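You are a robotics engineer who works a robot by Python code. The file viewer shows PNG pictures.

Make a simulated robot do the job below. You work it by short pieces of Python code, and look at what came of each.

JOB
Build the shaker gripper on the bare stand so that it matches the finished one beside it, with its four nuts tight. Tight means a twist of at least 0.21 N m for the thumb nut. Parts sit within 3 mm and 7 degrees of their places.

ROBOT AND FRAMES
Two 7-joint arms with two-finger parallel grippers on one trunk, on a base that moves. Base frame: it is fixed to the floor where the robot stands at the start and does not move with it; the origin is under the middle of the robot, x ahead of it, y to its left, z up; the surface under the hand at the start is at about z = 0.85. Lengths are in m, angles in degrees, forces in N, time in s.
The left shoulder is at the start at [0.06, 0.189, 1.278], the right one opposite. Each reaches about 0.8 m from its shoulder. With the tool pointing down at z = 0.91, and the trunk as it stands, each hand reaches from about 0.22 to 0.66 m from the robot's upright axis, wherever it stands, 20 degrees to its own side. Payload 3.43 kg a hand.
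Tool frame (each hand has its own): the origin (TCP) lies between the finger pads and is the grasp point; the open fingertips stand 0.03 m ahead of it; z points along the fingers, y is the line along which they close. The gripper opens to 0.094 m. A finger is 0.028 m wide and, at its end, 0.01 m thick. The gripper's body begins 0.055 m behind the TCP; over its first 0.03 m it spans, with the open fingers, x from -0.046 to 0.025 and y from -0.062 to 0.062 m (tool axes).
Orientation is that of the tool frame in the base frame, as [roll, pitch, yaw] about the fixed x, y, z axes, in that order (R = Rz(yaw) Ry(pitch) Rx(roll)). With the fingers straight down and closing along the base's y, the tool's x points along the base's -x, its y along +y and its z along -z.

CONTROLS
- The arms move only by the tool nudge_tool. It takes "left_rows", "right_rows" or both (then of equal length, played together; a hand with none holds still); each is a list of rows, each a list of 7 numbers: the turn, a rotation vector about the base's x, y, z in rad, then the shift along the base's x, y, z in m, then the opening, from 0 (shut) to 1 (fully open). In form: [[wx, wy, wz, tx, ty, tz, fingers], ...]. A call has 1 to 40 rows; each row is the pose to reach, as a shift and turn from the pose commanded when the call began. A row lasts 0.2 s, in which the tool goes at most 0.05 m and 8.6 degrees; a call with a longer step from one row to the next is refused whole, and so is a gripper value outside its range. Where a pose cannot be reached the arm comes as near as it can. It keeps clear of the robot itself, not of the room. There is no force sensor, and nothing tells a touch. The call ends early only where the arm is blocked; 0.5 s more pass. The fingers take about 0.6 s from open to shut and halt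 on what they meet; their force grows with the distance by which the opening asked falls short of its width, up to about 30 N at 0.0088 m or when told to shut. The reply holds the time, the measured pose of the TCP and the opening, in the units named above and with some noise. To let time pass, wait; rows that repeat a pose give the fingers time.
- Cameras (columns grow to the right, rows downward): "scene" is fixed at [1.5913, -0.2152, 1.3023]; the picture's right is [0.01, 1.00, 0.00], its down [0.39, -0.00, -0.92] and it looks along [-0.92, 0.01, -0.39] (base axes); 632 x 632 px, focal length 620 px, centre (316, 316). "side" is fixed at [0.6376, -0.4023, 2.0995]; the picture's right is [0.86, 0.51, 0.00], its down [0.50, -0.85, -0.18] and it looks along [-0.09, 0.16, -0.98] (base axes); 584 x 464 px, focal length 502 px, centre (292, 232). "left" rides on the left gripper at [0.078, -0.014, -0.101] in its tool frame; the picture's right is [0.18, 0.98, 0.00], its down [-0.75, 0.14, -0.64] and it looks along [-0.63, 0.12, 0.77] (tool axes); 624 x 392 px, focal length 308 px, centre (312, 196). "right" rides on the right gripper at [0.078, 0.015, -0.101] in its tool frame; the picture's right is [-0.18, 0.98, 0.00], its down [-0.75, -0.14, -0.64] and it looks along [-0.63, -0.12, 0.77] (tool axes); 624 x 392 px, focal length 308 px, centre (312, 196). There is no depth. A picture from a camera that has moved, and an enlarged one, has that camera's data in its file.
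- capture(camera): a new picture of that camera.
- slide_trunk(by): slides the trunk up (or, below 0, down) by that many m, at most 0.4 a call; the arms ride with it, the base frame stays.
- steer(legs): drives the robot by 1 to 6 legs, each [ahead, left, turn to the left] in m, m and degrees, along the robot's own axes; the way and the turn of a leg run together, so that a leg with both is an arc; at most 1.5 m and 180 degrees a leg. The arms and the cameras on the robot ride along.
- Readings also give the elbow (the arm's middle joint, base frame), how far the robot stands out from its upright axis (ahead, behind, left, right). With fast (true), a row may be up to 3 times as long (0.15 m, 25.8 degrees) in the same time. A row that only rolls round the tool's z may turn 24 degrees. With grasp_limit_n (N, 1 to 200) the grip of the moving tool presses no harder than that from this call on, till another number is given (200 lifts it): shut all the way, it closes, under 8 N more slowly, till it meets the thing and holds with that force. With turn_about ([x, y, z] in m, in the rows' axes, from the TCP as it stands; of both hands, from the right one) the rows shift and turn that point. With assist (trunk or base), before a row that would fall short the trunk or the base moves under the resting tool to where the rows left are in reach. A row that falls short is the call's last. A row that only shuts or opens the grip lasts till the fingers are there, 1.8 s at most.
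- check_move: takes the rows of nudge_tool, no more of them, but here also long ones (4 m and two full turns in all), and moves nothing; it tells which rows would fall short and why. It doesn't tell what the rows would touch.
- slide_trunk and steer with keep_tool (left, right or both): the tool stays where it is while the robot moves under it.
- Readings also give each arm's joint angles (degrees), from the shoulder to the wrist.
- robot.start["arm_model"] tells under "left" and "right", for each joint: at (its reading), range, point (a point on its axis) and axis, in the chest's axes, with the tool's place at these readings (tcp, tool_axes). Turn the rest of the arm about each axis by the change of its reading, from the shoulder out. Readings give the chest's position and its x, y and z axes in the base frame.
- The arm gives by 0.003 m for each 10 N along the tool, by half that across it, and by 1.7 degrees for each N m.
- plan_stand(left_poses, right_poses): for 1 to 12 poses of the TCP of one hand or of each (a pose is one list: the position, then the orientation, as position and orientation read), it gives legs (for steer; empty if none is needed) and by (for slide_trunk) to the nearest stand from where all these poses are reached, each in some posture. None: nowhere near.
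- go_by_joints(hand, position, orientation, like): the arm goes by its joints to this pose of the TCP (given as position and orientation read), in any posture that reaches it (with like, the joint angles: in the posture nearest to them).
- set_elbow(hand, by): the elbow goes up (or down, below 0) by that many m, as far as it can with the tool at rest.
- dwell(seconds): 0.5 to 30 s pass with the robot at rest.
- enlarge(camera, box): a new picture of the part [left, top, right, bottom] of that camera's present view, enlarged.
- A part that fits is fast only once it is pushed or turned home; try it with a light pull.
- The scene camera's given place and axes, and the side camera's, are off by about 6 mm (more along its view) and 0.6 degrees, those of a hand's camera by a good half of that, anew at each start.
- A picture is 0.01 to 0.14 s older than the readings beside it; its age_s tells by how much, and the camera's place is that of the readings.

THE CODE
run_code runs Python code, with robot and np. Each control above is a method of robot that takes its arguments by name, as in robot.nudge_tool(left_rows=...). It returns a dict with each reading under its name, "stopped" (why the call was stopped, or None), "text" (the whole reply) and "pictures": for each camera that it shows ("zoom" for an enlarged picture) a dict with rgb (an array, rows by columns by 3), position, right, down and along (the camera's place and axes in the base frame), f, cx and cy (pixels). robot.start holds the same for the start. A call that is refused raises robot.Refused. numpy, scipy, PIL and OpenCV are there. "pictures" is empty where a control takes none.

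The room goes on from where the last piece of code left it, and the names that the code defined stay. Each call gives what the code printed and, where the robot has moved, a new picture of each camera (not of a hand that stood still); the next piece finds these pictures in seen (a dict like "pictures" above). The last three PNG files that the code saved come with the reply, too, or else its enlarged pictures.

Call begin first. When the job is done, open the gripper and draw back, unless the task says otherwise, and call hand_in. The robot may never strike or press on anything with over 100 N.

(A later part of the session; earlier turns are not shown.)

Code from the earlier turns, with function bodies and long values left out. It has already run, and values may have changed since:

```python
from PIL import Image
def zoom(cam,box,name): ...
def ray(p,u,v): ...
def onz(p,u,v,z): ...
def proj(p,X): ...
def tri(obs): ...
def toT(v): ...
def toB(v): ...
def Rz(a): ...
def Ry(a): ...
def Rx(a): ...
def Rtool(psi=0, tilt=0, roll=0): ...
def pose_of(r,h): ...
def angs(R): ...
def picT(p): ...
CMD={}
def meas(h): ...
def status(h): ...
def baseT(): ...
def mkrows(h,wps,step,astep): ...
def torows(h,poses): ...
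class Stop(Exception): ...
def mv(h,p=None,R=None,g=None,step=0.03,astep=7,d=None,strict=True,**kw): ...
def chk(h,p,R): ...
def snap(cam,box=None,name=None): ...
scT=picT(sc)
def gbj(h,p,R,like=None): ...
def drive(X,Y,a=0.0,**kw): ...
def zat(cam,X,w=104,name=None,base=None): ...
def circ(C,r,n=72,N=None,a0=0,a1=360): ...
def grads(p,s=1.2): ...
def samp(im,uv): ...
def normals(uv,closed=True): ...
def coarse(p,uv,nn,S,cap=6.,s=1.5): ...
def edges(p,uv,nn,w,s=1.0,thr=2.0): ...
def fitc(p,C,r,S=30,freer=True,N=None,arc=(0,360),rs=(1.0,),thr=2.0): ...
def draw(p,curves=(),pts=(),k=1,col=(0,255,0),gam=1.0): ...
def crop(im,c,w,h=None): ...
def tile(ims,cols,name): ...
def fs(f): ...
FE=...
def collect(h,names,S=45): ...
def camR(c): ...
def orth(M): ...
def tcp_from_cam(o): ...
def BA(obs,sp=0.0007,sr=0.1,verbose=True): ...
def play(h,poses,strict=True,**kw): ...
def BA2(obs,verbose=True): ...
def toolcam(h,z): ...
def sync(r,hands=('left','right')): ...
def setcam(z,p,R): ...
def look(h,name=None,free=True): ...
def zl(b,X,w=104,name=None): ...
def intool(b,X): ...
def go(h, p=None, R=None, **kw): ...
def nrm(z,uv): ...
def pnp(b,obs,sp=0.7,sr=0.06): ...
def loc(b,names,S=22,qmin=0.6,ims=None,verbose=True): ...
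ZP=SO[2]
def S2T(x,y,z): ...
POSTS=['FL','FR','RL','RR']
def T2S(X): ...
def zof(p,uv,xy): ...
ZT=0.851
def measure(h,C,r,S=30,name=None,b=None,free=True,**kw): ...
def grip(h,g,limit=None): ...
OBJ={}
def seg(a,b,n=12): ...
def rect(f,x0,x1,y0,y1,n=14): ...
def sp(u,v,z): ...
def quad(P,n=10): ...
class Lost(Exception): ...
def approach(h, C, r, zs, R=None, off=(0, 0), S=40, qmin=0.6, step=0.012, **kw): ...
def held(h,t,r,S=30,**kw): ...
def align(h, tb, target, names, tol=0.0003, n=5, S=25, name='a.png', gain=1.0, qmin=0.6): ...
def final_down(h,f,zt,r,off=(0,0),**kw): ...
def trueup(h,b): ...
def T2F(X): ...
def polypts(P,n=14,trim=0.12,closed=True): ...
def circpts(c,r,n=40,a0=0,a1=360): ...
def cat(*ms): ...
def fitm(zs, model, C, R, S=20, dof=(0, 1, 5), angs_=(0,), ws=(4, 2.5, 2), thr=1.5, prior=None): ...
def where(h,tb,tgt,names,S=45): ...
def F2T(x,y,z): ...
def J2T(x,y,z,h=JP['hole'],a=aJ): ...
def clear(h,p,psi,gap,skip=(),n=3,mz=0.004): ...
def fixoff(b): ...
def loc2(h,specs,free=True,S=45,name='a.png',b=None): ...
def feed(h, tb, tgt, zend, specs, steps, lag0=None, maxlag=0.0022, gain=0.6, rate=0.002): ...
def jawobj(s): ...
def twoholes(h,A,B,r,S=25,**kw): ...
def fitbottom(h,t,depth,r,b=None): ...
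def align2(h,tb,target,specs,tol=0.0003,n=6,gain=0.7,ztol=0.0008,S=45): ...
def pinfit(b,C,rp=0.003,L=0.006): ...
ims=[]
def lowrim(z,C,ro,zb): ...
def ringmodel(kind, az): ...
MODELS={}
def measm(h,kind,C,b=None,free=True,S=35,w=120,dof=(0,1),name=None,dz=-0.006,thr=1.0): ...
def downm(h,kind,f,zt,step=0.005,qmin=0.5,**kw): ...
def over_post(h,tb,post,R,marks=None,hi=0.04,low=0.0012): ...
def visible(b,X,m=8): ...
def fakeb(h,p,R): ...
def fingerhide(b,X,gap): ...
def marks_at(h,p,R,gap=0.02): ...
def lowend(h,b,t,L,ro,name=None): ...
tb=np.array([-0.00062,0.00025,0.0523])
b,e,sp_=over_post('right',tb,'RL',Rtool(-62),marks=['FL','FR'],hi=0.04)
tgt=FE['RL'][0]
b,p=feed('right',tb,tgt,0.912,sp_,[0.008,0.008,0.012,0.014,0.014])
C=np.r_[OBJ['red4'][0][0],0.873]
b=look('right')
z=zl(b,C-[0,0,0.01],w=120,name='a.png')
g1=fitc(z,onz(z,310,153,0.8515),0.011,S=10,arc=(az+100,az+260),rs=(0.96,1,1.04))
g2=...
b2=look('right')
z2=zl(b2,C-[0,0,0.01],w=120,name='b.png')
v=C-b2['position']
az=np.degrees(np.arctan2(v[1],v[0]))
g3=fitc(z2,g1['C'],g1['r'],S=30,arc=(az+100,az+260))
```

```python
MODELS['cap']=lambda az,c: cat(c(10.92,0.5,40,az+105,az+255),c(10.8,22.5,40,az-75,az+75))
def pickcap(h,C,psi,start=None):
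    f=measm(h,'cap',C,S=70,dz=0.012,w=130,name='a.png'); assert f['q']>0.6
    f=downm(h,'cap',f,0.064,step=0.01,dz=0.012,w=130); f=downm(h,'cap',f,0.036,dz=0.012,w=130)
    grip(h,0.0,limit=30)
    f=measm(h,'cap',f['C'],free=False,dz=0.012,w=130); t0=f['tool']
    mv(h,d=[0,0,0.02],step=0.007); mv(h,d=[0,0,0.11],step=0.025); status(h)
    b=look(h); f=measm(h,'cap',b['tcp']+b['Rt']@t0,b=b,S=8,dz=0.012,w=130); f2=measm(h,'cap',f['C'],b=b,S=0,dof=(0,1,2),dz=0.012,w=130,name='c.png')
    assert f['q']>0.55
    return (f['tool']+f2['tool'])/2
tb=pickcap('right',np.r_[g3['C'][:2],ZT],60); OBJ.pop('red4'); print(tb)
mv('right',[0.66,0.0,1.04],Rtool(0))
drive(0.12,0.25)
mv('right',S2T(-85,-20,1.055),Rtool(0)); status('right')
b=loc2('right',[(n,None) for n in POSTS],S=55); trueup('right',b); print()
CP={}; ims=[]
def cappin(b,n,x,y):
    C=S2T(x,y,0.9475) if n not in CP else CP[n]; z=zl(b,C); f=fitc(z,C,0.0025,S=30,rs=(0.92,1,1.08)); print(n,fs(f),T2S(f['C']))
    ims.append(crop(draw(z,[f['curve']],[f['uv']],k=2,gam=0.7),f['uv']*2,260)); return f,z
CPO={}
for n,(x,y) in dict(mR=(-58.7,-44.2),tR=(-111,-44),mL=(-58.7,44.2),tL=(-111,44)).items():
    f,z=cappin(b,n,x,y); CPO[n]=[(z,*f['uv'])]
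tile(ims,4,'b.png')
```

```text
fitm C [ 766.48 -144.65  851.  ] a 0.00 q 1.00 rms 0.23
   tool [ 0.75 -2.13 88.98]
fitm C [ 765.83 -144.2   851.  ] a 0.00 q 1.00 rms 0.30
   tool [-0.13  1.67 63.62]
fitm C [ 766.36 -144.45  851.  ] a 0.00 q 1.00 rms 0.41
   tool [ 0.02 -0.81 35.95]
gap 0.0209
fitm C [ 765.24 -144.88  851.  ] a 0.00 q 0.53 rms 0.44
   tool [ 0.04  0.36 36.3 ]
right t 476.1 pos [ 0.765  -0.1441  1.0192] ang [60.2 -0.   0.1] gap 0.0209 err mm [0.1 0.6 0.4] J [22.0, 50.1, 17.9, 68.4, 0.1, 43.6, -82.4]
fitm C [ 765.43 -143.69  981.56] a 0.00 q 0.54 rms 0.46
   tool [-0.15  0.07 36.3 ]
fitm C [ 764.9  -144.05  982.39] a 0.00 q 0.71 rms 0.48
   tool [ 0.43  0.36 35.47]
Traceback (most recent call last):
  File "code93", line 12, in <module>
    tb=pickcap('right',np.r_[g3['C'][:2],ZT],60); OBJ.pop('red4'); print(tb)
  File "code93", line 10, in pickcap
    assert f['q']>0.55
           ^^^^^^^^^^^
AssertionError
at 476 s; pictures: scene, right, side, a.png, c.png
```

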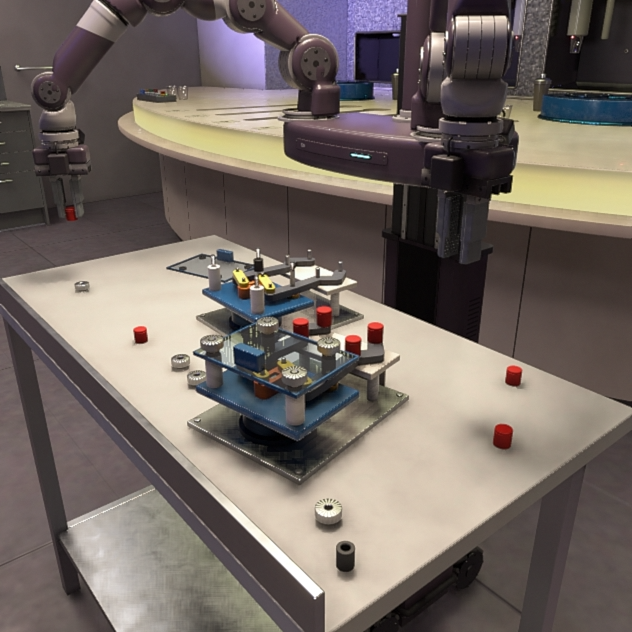

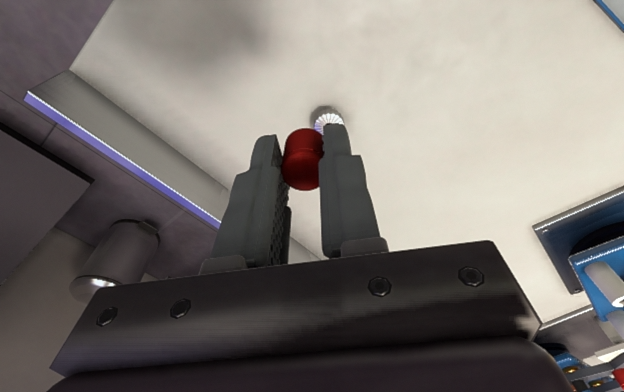

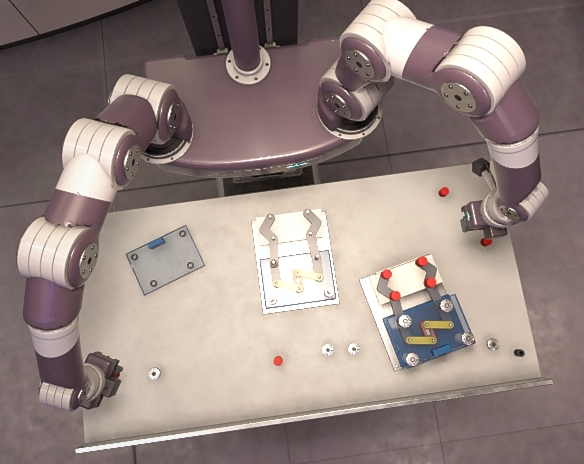

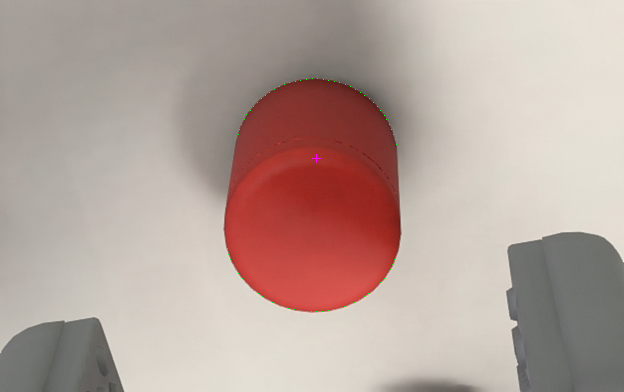

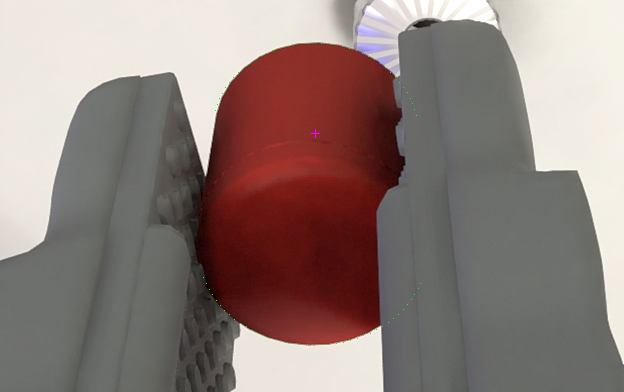

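```python
def pickcap(h,C):
    f=measm(h,'cap',C,S=70,dz=0.012,w=130,name='a.png'); assert f['q']>0.6
    f=downm(h,'cap',f,0.064,step=0.01,dz=0.012,w=130); f=downm(h,'cap',f,0.036,dz=0.012,w=130)
    grip(h,0.0,limit=30)
    f=measm(h,'cap',f['C'],free=False,dz=0.012,w=130); t0=f['tool']
    mv(h,d=[0,0,0.02],step=0.007); mv(h,d=[0,0,0.11],step=0.025); status(h)
    b=look(h); f=measm(h,'cap',b['tcp']+b['Rt']@t0,b=b,S=8,dz=0.012,w=130); f2=measm(h,'cap',f['C'],b=b,S=0,dof=(0,1,2),dz=0.012,w=130,name='c.png')
    assert f2['q']>0.5
    return f['tool']*0.4+f2['tool']*0.6
tb=np.array([0.0002,0.00026,0.0358]); OBJ.pop('red4')
mv('right',[0.66,0.0,1.04],Rtool(0))
drive(0.12,0.25)
mv('right',S2T(-85,-20,1.055),Rtool(0)); status('right')
b=loc2('right',[(n,None) for n in POSTS],S=55); trueup('right',b); print()
CP={}; ims=[]
def cappin(b,n,x,y):
    C=S2T(x,y,0.9475) if n not in CP else CP[n]; z=zl(b,C); f=fitc(z,C,0.0025,S=30,rs=(0.92,1,1.08)); print(n,fs(f),T2S(f['C']))
    ims.append(crop(draw(z,[f['curve']],[f['uv']],k=2,gam=0.7),f['uv']*2,260)); return f,z
CPO={}
for n,(x,y) in dict(mR=(-58.7,-44.2),tR=(-111,-44),mL=(-58.7,44.2),tL=(-111,44)).items():
    f,z=cappin(b,n,x,y); CPO[n]=[(z,*f['uv'])]
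tile(ims,4,'b.png')
```

```text
base [ 0.1242  0.2464 -0.3   ]
right t 482.2 pos [0.4818 0.254  1.0557] ang [-0.1 -0.1 -0.1] gap 0.0209 err mm [-3.9 -1.9  0.7] J [-33.5, 21.3, 30.4, 101.5, -0.2, 26.8, 33.5]
loc2 ['FL', 'FR'] [-0.6   0.11  0.17  0.    0.    0.  ] 0.03 
mR C [511.77 231.53 947.5 ] r 2.32 q 0.63 rms 0.42 [-58.8804 -44.2196 947.5   ]
tR C [459.58 232.18 947.5 ] r 2.46 q 0.68 rms 0.48 [-111.0674  -43.7282  947.5   ]
mL C [512.33 319.92 947.5 ] r 2.91 q 0.63 rms 0.51 [-58.5963  44.1804 947.5   ]
tL C [460.17 320.5  947.5 ] r 2.85 q 0.61 rms 0.46 [-110.7537   44.5958  947.5   ]
at 482 s; pictures: scene, right, left, side, a.png, b.png
```

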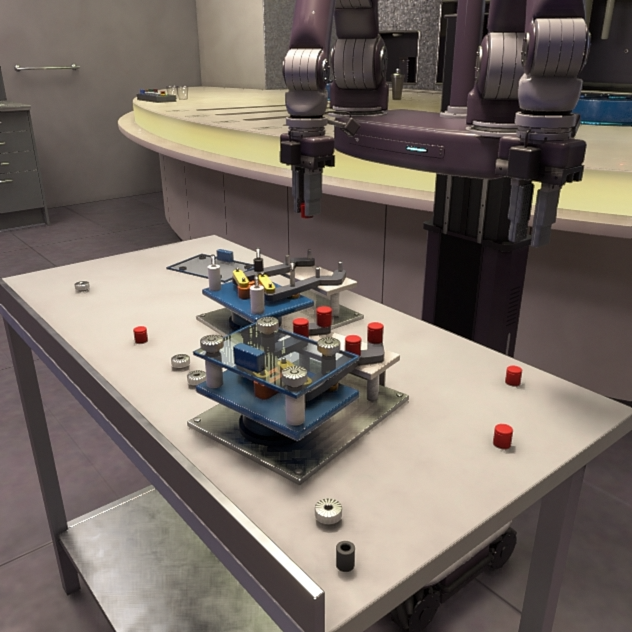

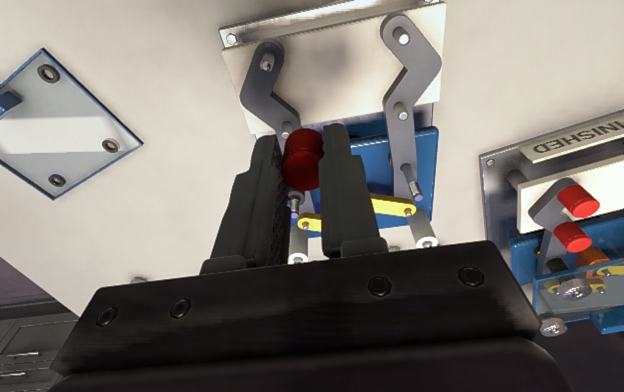

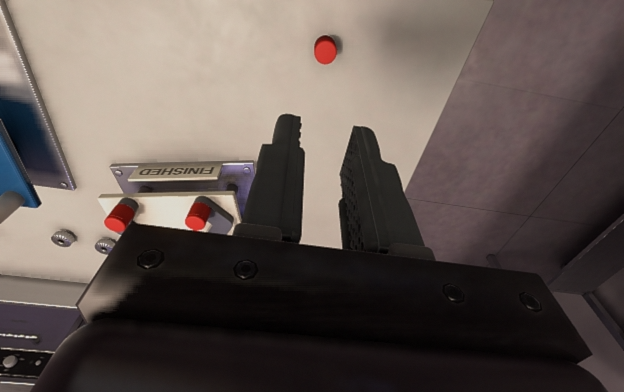

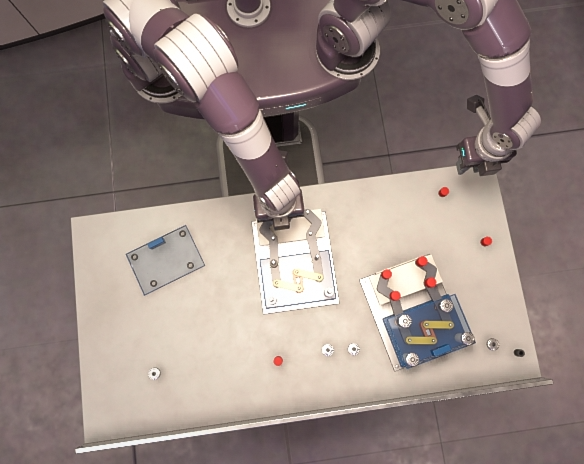

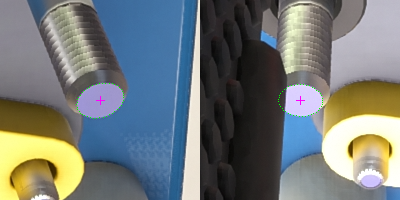

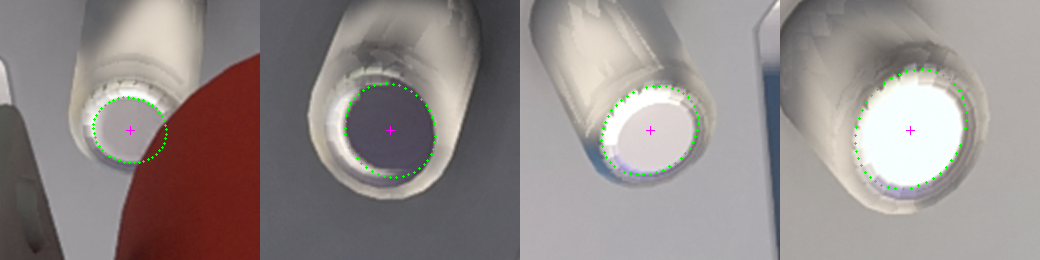

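```python
CP={n:S2T(x,y,0.9475) for n,(x,y) in dict(mR=(-58.8,-44.2),tR=(-111.0,-43.85),mL=(-58.6,44.2),tL=(-110.85,44.45)).items()}
for h,names in (('right',['mR','tR']),('left',['mL','tL'])):
  for n in names:
    for psi in range(-180,181,15):
        m=[marks_at(h,CP[n]+[0,0,zz],Rtool(psi),0.021) for zz in (0.038,0.019)]
        if m[0] and m[1]: print(n,psi,m,clear(h,np.r_[CP[n][:2],0.967],psi,0.03,['pinsL','pinsR','jawL','jawR'],n=1))
```

```text
mR -180 [['FL', 'FR'], ['FR']] [(34.7, 'blkFR', 'fin+')]
mR -165 [['FR'], ['FR']] [(30.2, 'blkFR', 'fin+')]
mR -150 [['FR'], ['FR']] [(23.1, 'blkFR', 'fin+')]
mR -135 [['FR'], ['FR']] [(17.0, 'blkFR', 'fin+')]
mR -120 [['FR'], ['FR']] [(15.3, 'blkFR', 'fin+')]
mR -105 [['FR'], ['FR']] [(18.3, 'blkFR', 'fin+')]
mR -90 [['FR'], ['FR']] [(18.8, 'blkFR', 'fin+')]
mR -75 [['FR', 'RR'], ['FR', 'RR']] [(15.7, 'blkFR', 'fin+')]
mR -60 [['FR', 'RR'], ['FR', 'RR']] [(16.1, 'blkFR', 'fin+')]
mR -30 [['FL'], ['FL']] [(28.9, 'blkFR', 'fin+')]
mR -15 [['FL', 'RL'], ['FL', 'RL']] [(33.7, 'blkFR', 'fin+')]
mR 0 [['FL'], ['FL']] [(34.7, 'blkFR', 'fin-')]
mR 75 [['FR', 'RR'], ['FR', 'RR']] [(18.3, 'blkFR', 'fin-')]
mR 90 [['FR'], ['FR']] [(18.8, 'blkFR', 'fin-')]
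mR 105 [['FR', 'RL'], ['FR', 'RL']] [(15.7, 'blkFR', 'fin-')]
mR 120 [['FL', 'FR'], ['FR']] [(16.1, 'blkFR', 'fin-')]
mR 135 [['FL', 'FR'], ['FL', 'FR']] [(21.5, 'blkFR', 'fin-')]
mR 150 [['FL', 'FR'], ['FL', 'FR']] [(28.9, 'blkFR', 'fin-')]
mR 165 [['FL', 'FR'], ['FR']] [(33.7, 'blkFR', 'fin-')]
mR 180 [['FL', 'FR'], ['FR']] [(34.7, 'blkFR', 'fin+')]
tR -90 [['FR'], ['FR']] [(71.0, 'blkFR', 'fin+')]
tR -75 [['FR'], ['FR']] [(67.9, 'blkFR', 'fin+')]
tR -60 [['FR', 'RR'], ['FR', 'RR']] [(67.6, 'blkFR', 'fin+')]
tR -15 [['FL', 'RL'], ['FL', 'RL']] [(83.9, 'blkFR', 'fin+')]
tR 60 [['FR', 'RR'], ['RR']] [(67.3, 'blkFR', 'fin-')]
tR 75 [['FR'], ['FR']] [(69.1, 'blkFR', 'fin-')]
tR 90 [['FR'], ['FR']] [(71.0, 'blkFR', 'fin-')]
tR 120 [['FL', 'FR'], ['FL']] [(67.6, 'blkFR', 'fin-')]
mL -180 [['FL'], ['FL']] [(39.6, 'FL', 'fin-')]
mL -165 [['FL', 'FR'], ['FL']] [(38.4, 'FL', 'fin+')]
mL -150 [['FL', 'FR'], ['FL', 'FR']] [(33.6, 'FL', 'fin+')]
mL -135 [['FL', 'FR'], ['FL', 'FR']] [(26.1, 'FL', 'fin+')]
mL -120 [['FL'], ['FL']] [(20.9, 'FL', 'fin+')]
mL -105 [['FL'], ['FL']] [(20.6, 'FL', 'fin+')]
mL -90 [['FL'], ['FL']] [(23.6, 'FL', 'fin+')]
mL -75 [['FL', 'RL'], ['FL', 'RL']] [(23.1, 'FL', 'fin+')]
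mL 15 [['FR', 'RR'], ['FR', 'RR']] [(38.4, 'FL', 'fin-')]
mL 30 [['FR'], ['FR']] [(33.6, 'FL', 'fin-')]
mL 75 [['FL', 'RL'], ['FL', 'RL']] [(20.6, 'FL', 'fin-')]
mL 90 [['FL'], ['FL']] [(23.6, 'FL', 'fin-')]
mL 105 [['FL'], ['FL']] [(23.1, 'FL', 'fin-')]
mL 120 [['FL'], ['FL']] [(20.1, 'FL', 'fin-')]
mL 135 [['FL'], ['FL']] [(21.9, 'FL', 'fin-')]
mL 150 [['FL'], ['FL']] [(28.1, 'FL', 'fin-')]
mL 165 [['FL'], ['FL']] [(35.2, 'FL', 'fin-')]
mL 180 [['FL'], ['FL']] [(39.6, 'FL', 'fin-')]
tL -120 [['FR'], ['FR']] [(72.3, 'FL', 'fin+')]
tL -90 [['FL'], ['FL']] [(75.9, 'FL', 'fin+')]
tL -75 [['FL'], ['FL']] [(73.8, 'FL', 'fin+')]
tL -60 [['RL'], ['RL']] [(72.1, 'FL', 'fin+')]
tL 15 [['FR', 'RR'], ['FR', 'RR']] [(88.4, 'FL', 'fin-')]
tL 60 [['RL'], ['RL']] [(72.3, 'FL', 'fin-')]
tL 75 [['FL'], ['FL']] [(72.8, 'FL', 'fin-')]
tL 90 [['FL'], ['FL']] [(75.9, 'FL', 'fin-')]
at 482 s; pictures: none, as the robot has not moved
```

```python
def over(h,tb,tgt,R,marks,hi=0.045,low=0.0012,tol=0.00035):
    go(h,tgt+[0,0,hi]-R@tb,R)
    b=loc2(h,[(n,None) for n in marks],S=55); trueup(h,b); print()
    sp_=[(n,None) for n in marks]
    mv(h,tgt+[0,0,0.011]-R@tb,R,step=0.01)
    b,e=align2(h,tb,tgt+[0,0,0.011],sp_,n=1)
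    mv(h,d=[e[0],e[1],e[2]-0.011+low+0.001],step=0.005)
    b,e=align2(h,tb,tgt+[0,0,low],sp_,tol=tol,n=7)
    return b,e,sp_
tgt=CP['tR']
b,e,sp_=over('right',tb,tgt,Rtool(-62),['FR','RR']); assert np.hypot(*e[:2])<0.0007
zl(b,tgt,name='b.png'); status('right')
b,p=feed('right',tb,tgt,0.931,sp_,[0.0025,0.003,0.003,0.003,0.003,0.003],rate=0.0012)
snap('scene',[255,215,360,320],'c.png')
```

```text
loc2 ['FR', 'RR'] [ 0.42  1.48  0.02  0.   -0.02 -0.03] 0.11 
loc2 ['FR', 'RR'] [-0.08 -0.41 -0.22 -0.   -0.02 -0.07] 0.13   err [0.33 0.59 0.64] ang [-62.15  -0.17   0.08]
loc2 ['FR', 'RR'] [ 0.61 -0.05  0.49 -0.   -0.01 -0.03] 0.05   err [-0.54  0.41 -1.99] ang [-62.15  -0.13   0.06]
loc2 ['FR', 'RR'] [-0.24  0.45  0.35 -0.01 -0.04 -0.03] 0.12   err [ 0.46 -0.62 -0.81] ang [-62.17  -0.13   0.02]
loc2 ['FR', 'RR'] [-0.35  0.16 -0.2  -0.01 -0.03 -0.05] 0.13   err [0.6  0.04 0.07] ang [-62.17  -0.16   0.1 ]
loc2 ['FR', 'RR'] [-0.17  0.58  0.05 -0.01 -0.04 -0.05] 0.15   err [ 0.4  -0.35  0.04] ang [-62.17  -0.15   0.05]
loc2 ['FR', 'RR'] [ 0.7   0.49  0.51 -0.01 -0.03 -0.05] 0.13   err [-0.47  0.15 -0.37] ang [-62.19  -0.19   0.03]
loc2 ['FR', 'RR'] [-0.01 -0.05 -0.39 -0.   -0.01 -0.05] 0.1   err [-0.39  0.61  0.56] ang [-62.17  -0.2    0.11]
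loc2 ['FR', 'RR'] [0.26 0.34 0.01 0.   0.   0.01] 0.02   err [-0.55 -0.33  0.28] ang [-62.19  -0.14   0.05]
right t 489.5 pos [0.4602 0.2321 0.9837] ang [-62.2  -0.2   0.1] gap 0.0208 err mm [ 0.5 -0.6 -0.3] J [-32.1, 27.0, 38.0, 101.8, 0.9, 13.1, 93.1]
loc2 ['FR', 'RR'] [-0.04 -0.06  0.19  0.    0.    0.01] 0.03 loc2 ['FR', 'RR'] [-0.22  0.33 -0.22 -0.01 -0.03 -0.05] 0.14 rel [ 0.17 -0.09 -0.26] z 947.2 lag 1.3 [-62.16  -0.28   0.16]
loc2 ['FR', 'RR'] [-0.56  0.56 -0.32 -0.01 -0.04 -0.05] 0.16 rel [-0.3   0.15 -4.04] z 943.5 lag 0.6 [-62.17  -0.22   0.14]
loc2 ['FR', 'RR'] [ 0.27  0.06  0.85 -0.01 -0.04 -0.05] 0.12 rel [-0.3  -0.16 -7.2 ] z 940.3 lag 0.4 [-62.17  -0.24   0.09]
loc2 ['FR', 'RR'] [ 0.21  0.24  0.5  -0.01 -0.06 -0.08] 0.19 rel [  0.01   0.51 -10.95] z 936.5 lag -0.4 [-62.14  -0.15   0.08]
loc2 ['FR', 'RR'] [-0.2   0.38 -0.34 -0.   -0.01 -0.02] 0.05 rel [ -0.13   0.36 -13.06] z 934.4 lag 0.5 [-62.15  -0.19   0.11]
loc2 ['FR'] [-0.06  0.14 -0.22  0.    0.    0.  ] 0.0 rel [ -0.08  -0.37 -16.38] z 931.1 lag 0.2 [-62.15  -0.19  -0.18]
at 494 s; pictures: scene, right, side, b.png, a.png, c.png
```

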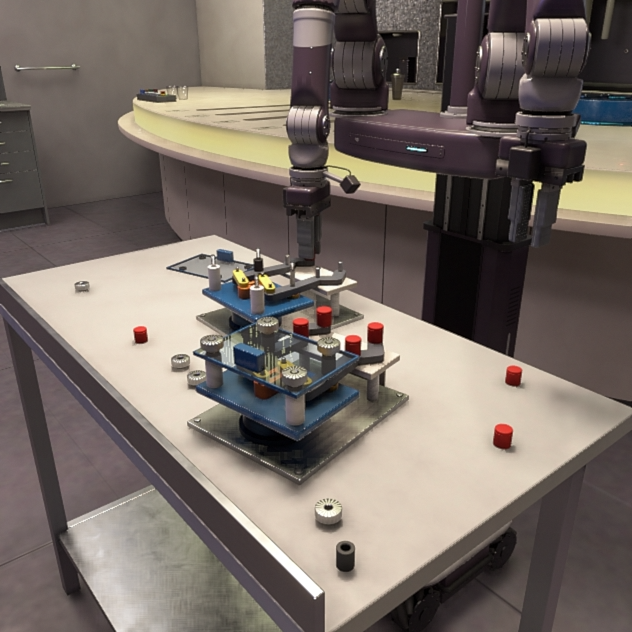

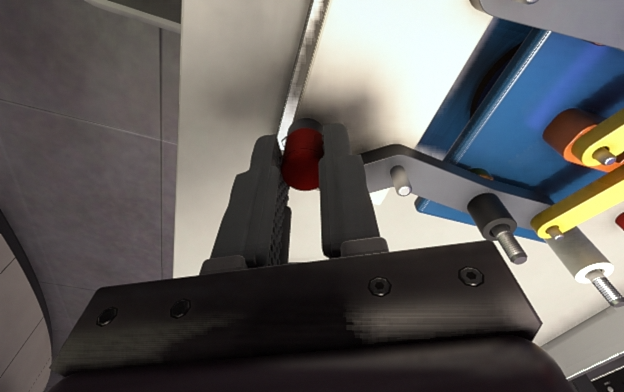

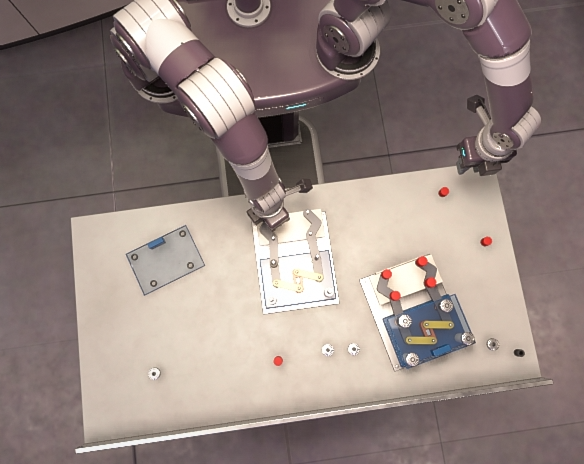

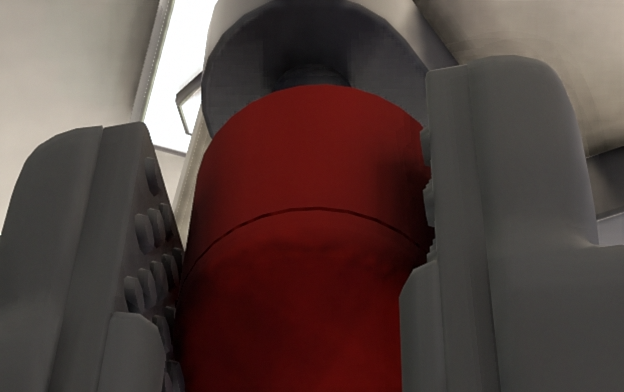

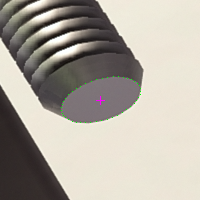

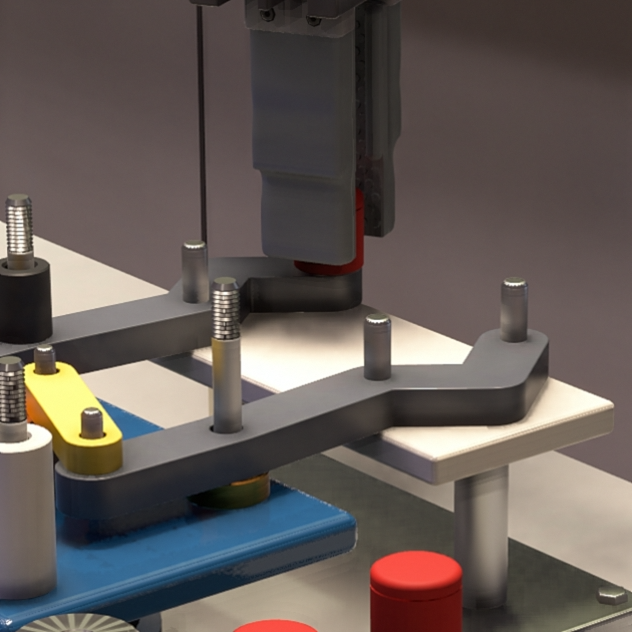

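```python
def rel(h,tb,tgt,sp_):
    b=loc2(h,sp_,free=False); p=b['tcp']+b['Rt']@tb; print('rel',np.round((p-tgt)*1000,2),'z %.1f  true-cmd z %.1f'%(p[2]*1000,(b['tcp']-CMD[h][0])[2]*1000),np.round(angs(b['Rt']),2)); return b,p
b,p=rel('right',tb,tgt,sp_)
ims=[snap('scene',[275,235,335,295])['rgb']]
mv('right',d=[0,0,-0.002],step=0.001); b,p=rel('right',tb,tgt,sp_)
mv('right',d=[0,0,-0.0025],step=0.001); b,p=rel('right',tb,tgt,sp_)
f=measm('right','cap',b['tcp']+b['Rt']@tb,b=b,S=8,dz=0.012,w=130,dof=(0,1,2))
ims.append(snap('scene',[275,235,335,295])['rgb'])
mv('right',d=[0,0,0.0075],step=0.001); b,p=rel('right',tb,tgt,sp_)
ims.append(snap('scene',[275,235,335,295])['rgb'])
tile([i[100:500,100:500] for i in ims],3,'c.png')
```

```text
loc2 ['FR'] [-0.06  0.14 -0.22  0.    0.    0.  ] 0.0 rel [ -0.08  -0.37 -16.38] z 931.1  true-cmd z 0.5 [-62.15  -0.19  -0.18]
loc2 ['FR'] [-0.06  0.22 -0.28  0.    0.    0.  ] 0.0 rel [  0.24  -0.2  -16.55] z 931.0  true-cmd z 2.3 [-62.14  -0.1   -0.15]
loc2 ['FR'] [ 0.12 -0.26  0.4  -0.   -0.   -0.  ] 0.01 rel [  0.49  -0.25 -16.82] z 930.7  true-cmd z 4.5 [-62.09  -0.03   0.1 ]
fitm C [460.08 231.86 930.85] a 0.00 q 0.84 rms 0.41
   tool [ 0.27  0.23 35.64]
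loc2 ['FR'] [-0.05 -0.19  0.11  0.   -0.   -0.  ] 0.0 rel [  0.87   0.01 -14.34] z 933.2  true-cmd z -0.5 [-62.23  -0.25  -0.1 ]
at 498 s; pictures: scene, side, a.png, c.png
```

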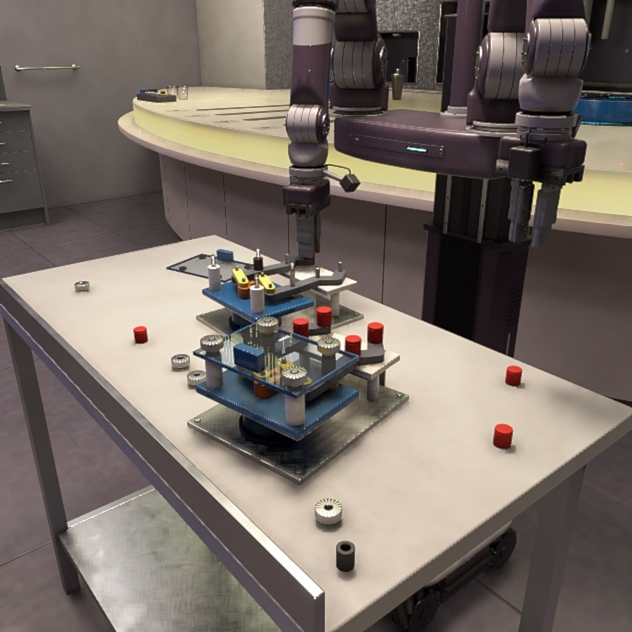

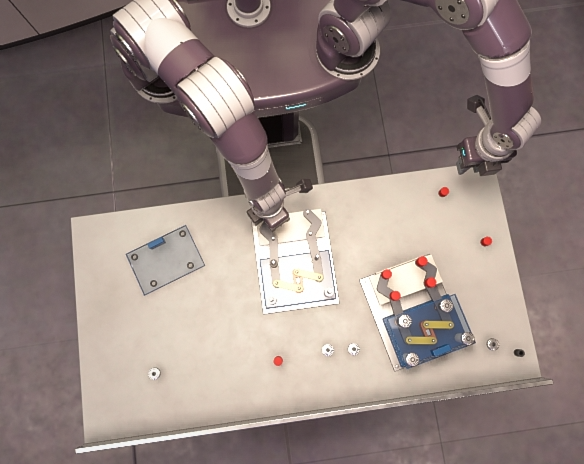

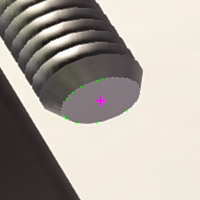

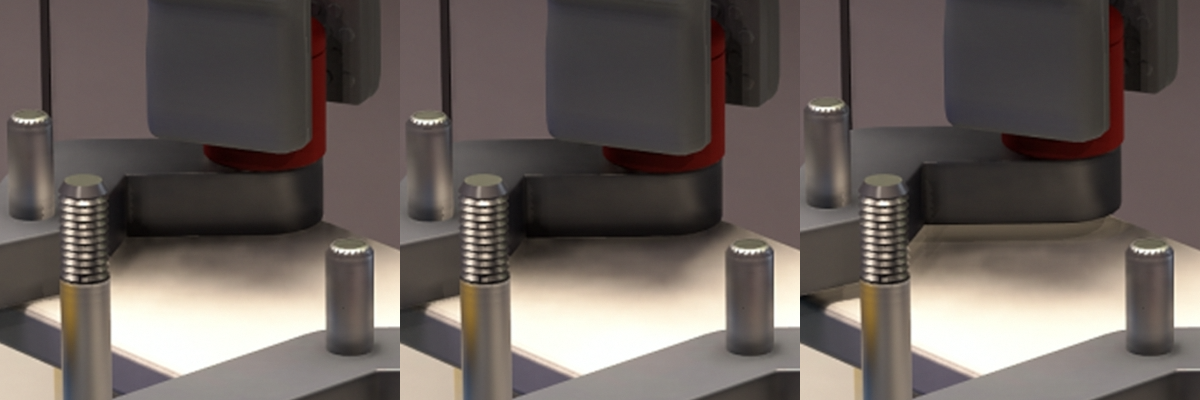

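```python
mv('right',d=[-0.0004,0,-0.005],step=0.001); b,p=rel('right',tb,tgt,sp_)
mv('right',d=[0,0,0.0015],step=0.001)
grip('right',0.33); mv('right',d=[0,0,0.03],step=0.006); mv('right',d=[0,0,0.05],step=0.02)
OBJ['cap_tR']=([CP['tR'][:2]],0.011,0.955)
mv('right',[0.50,-0.02,1.05],Rtool(0))
C=np.r_[OBJ['red1'][0][0],ZT]
go('left',[C[0],C[1],1.02],Rtool(20),g=0.42); go('left',[C[0],C[1],0.945],step=0.015); status('left')
tb=pickcap('left',C); OBJ.pop('red1'); print(tb)
snap('scene',[255,215,360,320],'b.png')
```

```text
loc2 ['FR'] [ 0.13  0.23 -0.03 -0.    0.    0.  ] 0.0 rel [  0.02  -0.18 -16.8 ] z 930.7  true-cmd z 2.0 [-62.13  -0.25   0.12]
gap 0.0307
left t 508.9 pos [0.436  0.6736 0.9461] ang [20.1  0.2  0.1] gap 0.0389 err mm [-5.5 -0.4  1.1] J [43.8, 28.1, 51.9, 84.0, -0.4, 15.6, -23.1]
fitm C [441.11 675.42 851.  ] a 0.00 q 1.00 rms 0.20
   tool [-3.34  0.01 94.61]
WARN large error left 0.006256923052079377 0.24502017006510607
fitm C [439.44 674.99 851.  ] a 0.00 q 1.00 rms 0.42
   tool [ 1.36  0.38 64.41]
fitm C [439.37 675.45 851.  ] a 0.00 q 1.00 rms 0.38
   tool [ 0.63  0.59 36.01]
gap 0.0212
fitm C [439.78 675.28 851.  ] a 0.00 q 0.80 rms 0.54
   tool [ 0.38  0.38 36.45]
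WARN large error left 0.006524652190101693 0.173255434769253
WARN large error left 0.00816894010473247 0.173255434769253
left t 515.2 pos [0.4356 0.6748 1.0153] ang [20.1  0.1  0.1] gap 0.0212 err mm [-8.1 -0.8 -0.7] J [43.8, 17.5, 47.8, 90.9, -0.3, 23.7, -23.2]
fitm C [438.03 675.45 979.79] a 0.00 q 0.80 rms 0.38
   tool [ 0.36  0.35 36.45]
fitm C [437.94 675.38 979.98] a 0.00 q 0.81 rms 0.31
   tool [ 0.47  0.31 36.25]
[0.0004 0.0003 0.0363]
at 515 s; pictures: scene, right, left, side, a.png, c.png, b.png
```

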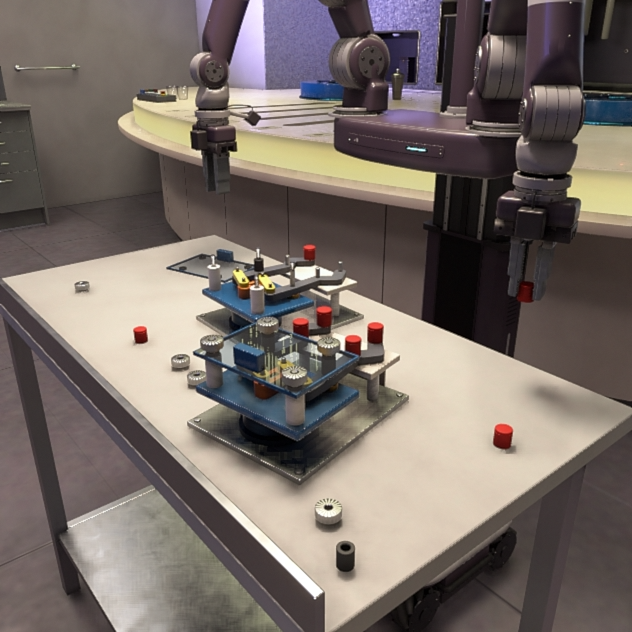

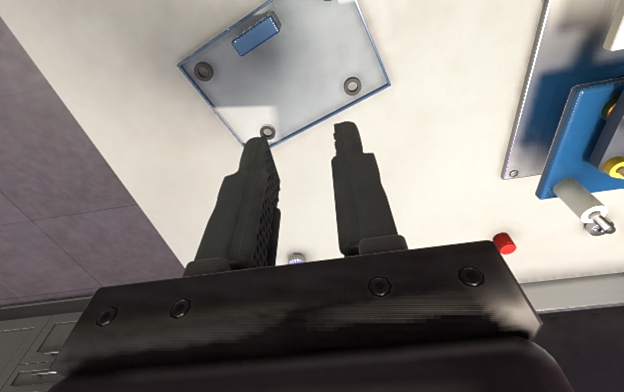

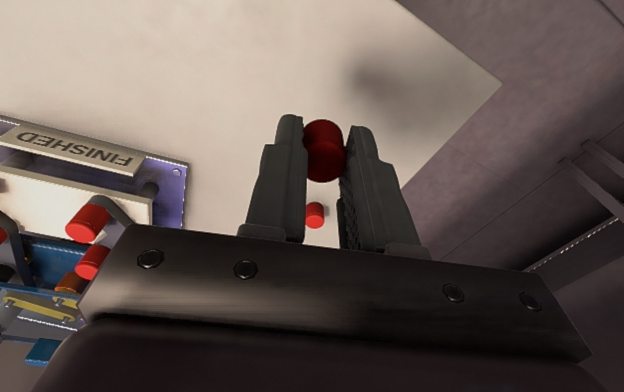

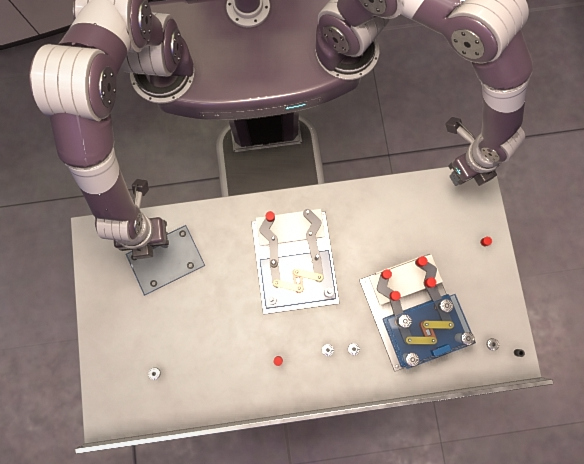

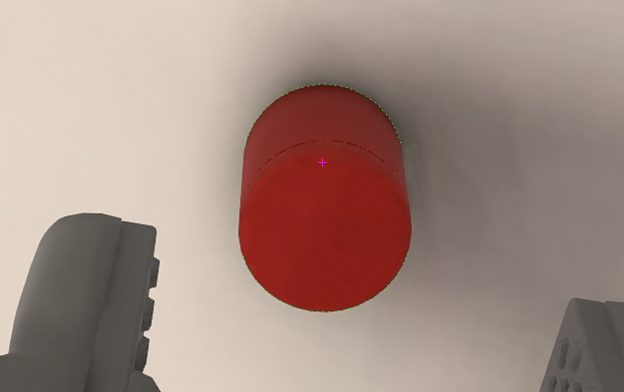

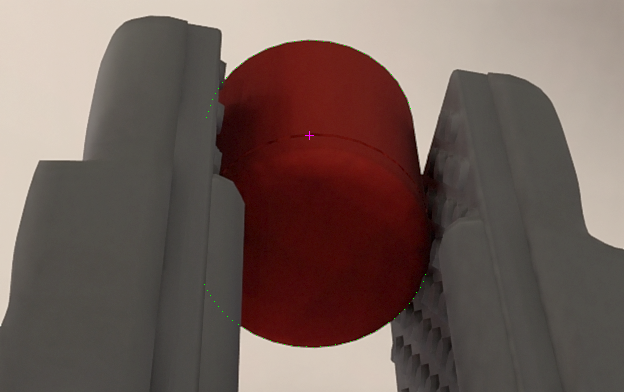

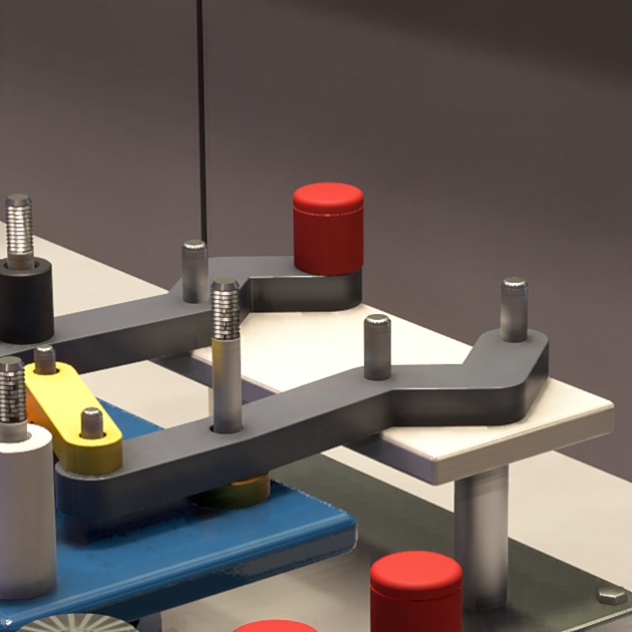

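```python
def putcap(h,tb,n,psi,marks):
    tgt=CP[n]
    print(clear(h,np.r_[tgt[:2],0.967],psi,0.032,['pinsL','pinsR','jawL','jawR']))
    b,e,sp_=over(h,tb,tgt,Rtool(psi),marks); assert np.hypot(*e[:2])<0.0008
    b,p=feed(h,tb,tgt,0.9315,sp_,[0.0025,0.003,0.004,0.005,0.005],rate=0.0012)
    if p[2]>0.9335: raise Lost('cap not down')
    mv(h,d=[0,0,0.931-p[2]-0.0045],step=0.001); b,p=rel(h,tb,tgt,sp_)
    f=measm(h,'cap',b['tcp']+b['Rt']@tb,b=b,S=8,dz=0.012,w=130,dof=(0,1,2))
    u=proj(scT,tgt-[0,0,0.02]); box=[u[0]-45,u[1]-45,u[0]+45,u[1]+45]
    ims=[snap('scene',box)['rgb']]
    mv(h,d=[0,0,0.0075],step=0.001); rel(h,tb,tgt,sp_); ims.append(snap('scene',box)['rgb'])
    mv(h,d=[0,0,-0.005],step=0.001); rel(h,tb,tgt,sp_); mv(h,d=[0,0,0.0012],step=0.001)
    grip(h,0.33); mv(h,d=[0,0,0.03],step=0.006); mv(h,d=[0,0,0.05],step=0.02); ims.append(snap('scene',box)['rgb'])
    tile([i[120:520,120:520] for i in ims],3,'c.png'); OBJ['cap_'+n]=([tgt[:2]],0.011,0.955)
trueup('left',look('left',free=False)); mv('left',d=[0,0,0.03])
putcap('left',tb,'tL',15,['FR','RR'])
```

```text
[(42.7, 'cap_tR', 'fin-'), (47.8, 'cap_tR', 'tip-'), (88.4, 'FL', 'fin-')]
loc2 ['FR', 'RR'] [ 1.61 -0.57  0.52 -0.    0.01 -0.  ] 0.09 
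loc2 ['FR', 'RR'] [ 0.28  0.18 -0.48  0.01  0.02 -0.  ] 0.05   err [-0.29 -0.32  0.62] ang [14.75 -0.05 -0.09]
loc2 ['FR', 'RR'] [-0.35  0.22  0.35 -0.01 -0.02  0.  ] 0.06   err [ 0.78 -0.27 -1.57] ang [14.75 -0.09 -0.1 ]
loc2 ['FR', 'RR'] [-0.05 -0.34  0.15 -0.   -0.01 -0.04] 0.07   err [ 0.27  0.4  -0.17] ang [14.76 -0.02 -0.12]
loc2 ['FR', 'RR'] [-0.06 -0.21  0.19 -0.   -0.01 -0.04] 0.09   err [ 0.32  0.36 -0.27] ang [14.76 -0.07 -0.11]
loc2 ['FR', 'RR'] [ 0.41  0.66 -0.19  0.    0.   -0.03] 0.08   err [-0.16 -0.43  0.24] ang [14.76 -0.11 -0.13]
loc2 ['FR', 'RR'] [ 0.63  0.54 -0.09  0.    0.01 -0.02] 0.07   err [-0.52 -0.5   0.46] ang [14.76 -0.06 -0.12]
loc2 ['FR', 'RR'] [-0.32  0.17  0.19 -0.   -0.01  0.05] 0.1   err [ 0.52 -0.47  0.31] ang [14.73 -0.03 -0.11]
loc2 ['FR', 'RR'] [-0.46  0.16  0.28 -0.01 -0.02  0.  ] 0.06   err [ 0.89 -0.44  0.1 ] ang [14.73 -0.08 -0.11]
Traceback (most recent call last):
  File "code99", line 17, in <module>
    putcap('left',tb,'tL',15,['FR','RR'])
    ~~~~~~^^^^^^^^^^^^^^^^^^^^^^^^^^^^^^^
  File "code99", line 5, in putcap
    b,e,sp_=over(h,tb,tgt,Rtool(psi),marks); assert np.hypot(*e[:2])<0.0008
                                                    ^^^^^^^^^^^^^^^^^^^^^^^
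AssertionError
at 524 s; pictures: scene, left, side, a.png
```

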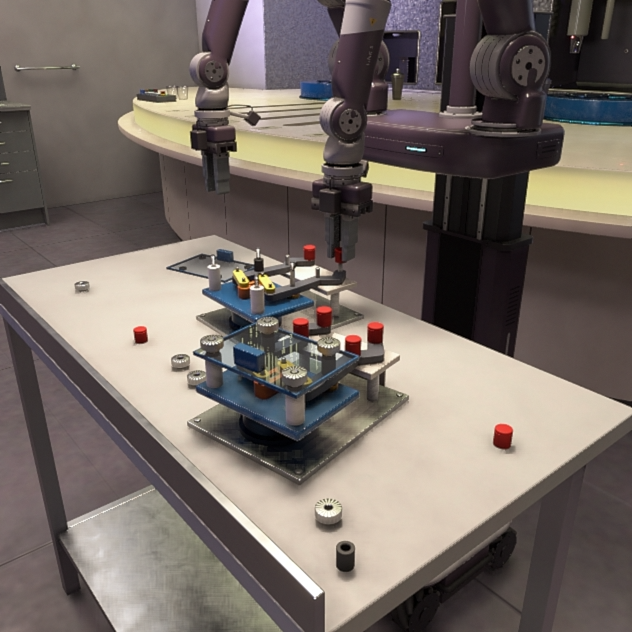

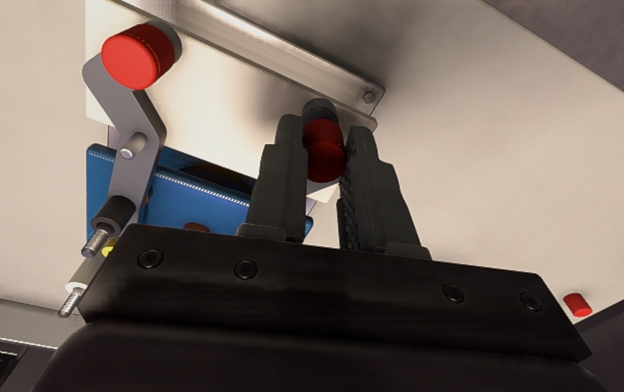

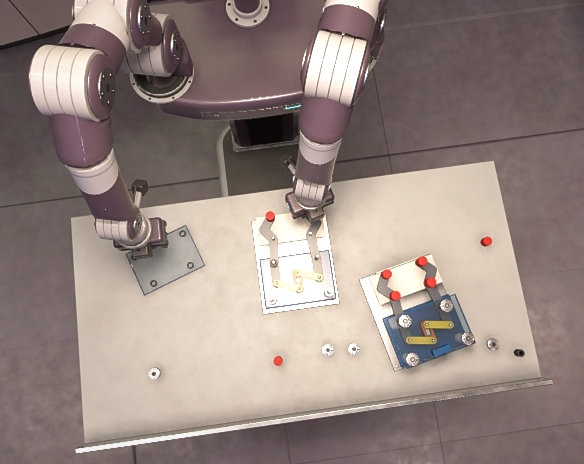

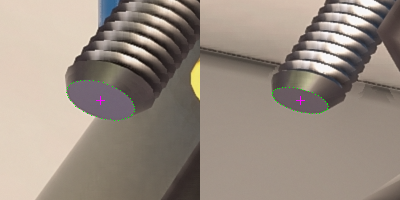

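```python
tgt=CP['tL']; b=loc2('left',[('FR',None),('RR',None)])
z=zl(b,np.r_[tgt[:2],0.931]); ims=[]
for r0 in (0.0105,):
    g=fitc(z,np.r_[tgt[:2],0.9305],r0,S=14,arc=(130,260),rs=(0.96,1,1.04)); print(fs(g),(g['C']-tgt)*1000)
g2=fitc(z,np.r_[tgt[:2],0.9193],g['r'],S=14,arc=(140,250)); print(fs(g2),(g2['C']-tgt)*1000)
Image.fromarray(draw(z,[g['curve'],g2['curve']],[g['uv']],gam=0.6)).save('b.png')
```

```text
loc2 ['FR', 'RR'] [-0.14  0.02  0.24 -0.   -0.01  0.  ] 0.03 C [460.74 320.98 930.5 ] r 10.43 q 0.64 rms 0.44 [  0.6634   0.6195 -17.    ]
C [460.24 320.53 919.3 ] r 10.46 q 0.94 rms 0.38 [  0.1661   0.1705 -28.2   ]
at 524 s; pictures: a.png, b.png
```

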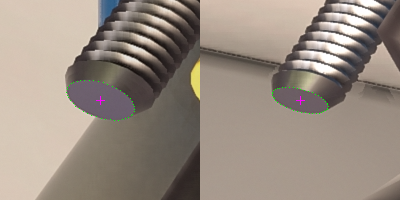

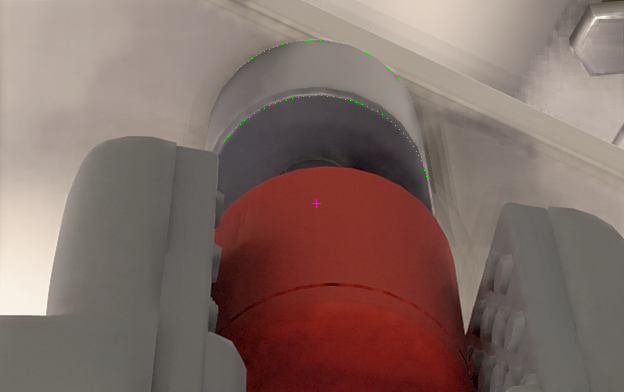

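```python
FE['tLend']=[np.r_[tgt[:2]+0.0001,0.9193],0.01046]
def capdown(h,tb,n,sp_):
    tgt=CP[n]
    b,p=feed(h,tb,tgt,0.9315,sp_,[0.0025,0.003,0.004,0.005,0.005],rate=0.0012)
    if p[2]>0.9335: raise Lost('cap not down')
    mv(h,d=[0,0,0.931-p[2]-0.0045],step=0.001); b,p=rel(h,tb,tgt,sp_)
    f=measm(h,'cap',b['tcp']+b['Rt']@tb,b=b,S=8,dz=0.012,w=130,dof=(0,1,2))
    u=proj(scT,tgt-[0,0,0.02]); box=[u[0]-45,u[1]-45,u[0]+45,u[1]+45]
    ims=[snap('scene',box)['rgb']]
    mv(h,d=[0,0,0.0075],step=0.001); rel(h,tb,tgt,sp_); ims.append(snap('scene',box)['rgb'])
    mv(h,d=[0,0,-0.005],step=0.001); rel(h,tb,tgt,sp_); mv(h,d=[0,0,0.0012],step=0.001)
    grip(h,0.33); mv(h,d=[0,0,0.03],step=0.006); mv(h,d=[0,0,0.05],step=0.02); ims.append(snap('scene',box)['rgb'])
    tile([i[120:520,120:520] for i in ims],3,'c.png'); OBJ['cap_'+n]=([tgt[:2]],0.011,0.955)
sp_=[('FR',None),('tLend',(140,250))]
b,e=align2('left',tb,tgt+[0,0,0.0012],sp_,tol=0.0004,n=7); assert np.hypot(*e[:2])<0.0007
capdown('left',tb,'tL',sp_)
```

```text
loc2 ['FR', 'tLend'] [-0.11 -0.06  0.15 -0.02 -0.    0.03] 0.04   err [ 1.09 -0.43 -0.  ] ang [14.76 -0.1  -0.12]
loc2 ['FR', 'tLend'] [-0.27  0.22  0.39 -0.01 -0.    0.02] 0.03   err [-0.01  0.11 -0.26] ang [14.76 -0.07 -0.14]
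loc2 ['FR', 'tLend'] [-1.29  0.96  0.62 -0.02 -0.    0.03] 0.05 loc2 ['FR', 'tLend'] [-0.2  -0.25 -0.29 -0.03 -0.    0.05] 0.06 rel [-0.15  0.43 -1.57] z 945.9 lag -0.5 [14.8  -0.06 -0.12]
loc2 ['FR', 'tLend'] [ 0.36  0.59  0.61 -0.03 -0.01  0.05] 0.05 rel [ 0.11  0.42 -4.54] z 943.0 lag -0.5 [14.82 -0.1  -0.14]
loc2 ['FR', 'tLend'] [-0.08  0.4   0.52  0.04  0.01 -0.08] 0.08 rel [ 0.12  0.05 -7.85] z 939.6 lag 0.2 [14.71 -0.08 -0.06]
loc2 ['FR', 'tLend'] [-0.38  0.76  0.81  0.07  0.01 -0.16] 0.12 rel [ -0.21  -0.44 -12.78] z 934.7 lag 0.3 [14.58 -0.09 -0.04]
loc2 ['FR', 'tLend'] [-0.68  0.5   0.89  0.07  0.01 -0.16] 0.11 rel [ -0.04   0.04 -15.74] z 931.8 lag 0.5 [14.65 -0.05 -0.02]
loc2 ['FR', 'tLend'] [-1.17  0.98  0.54  0.03  0.01 -0.06] 0.06 rel [ -0.23  -0.02 -16.34] z 931.2  true-cmd z 5.4 [14.65  0.1   0.18]
fitm C [459.81 320.3  931.41] a 0.00 q 0.78 rms 0.29
   tool [ 0.47  0.3  36.09]
loc2 ['FR', 'tLend'] [-1.63 -0.42  0.34 -0.1  -0.02  0.22] 0.17 rel [ -0.99  -0.53 -13.66] z 933.8  true-cmd z 0.6 [14.95 -0.27  0.08]
loc2 ['FR', 'tLend'] [ 0.18  1.62  1.23 -0.   -0.01  0.01] 0.02 rel [ -0.19  -0.01 -16.32] z 931.2  true-cmd z 2.9 [14.73  0.08  0.22]
gap 0.0308
at 538 s; pictures: scene, left, side, a.png, c.png
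```

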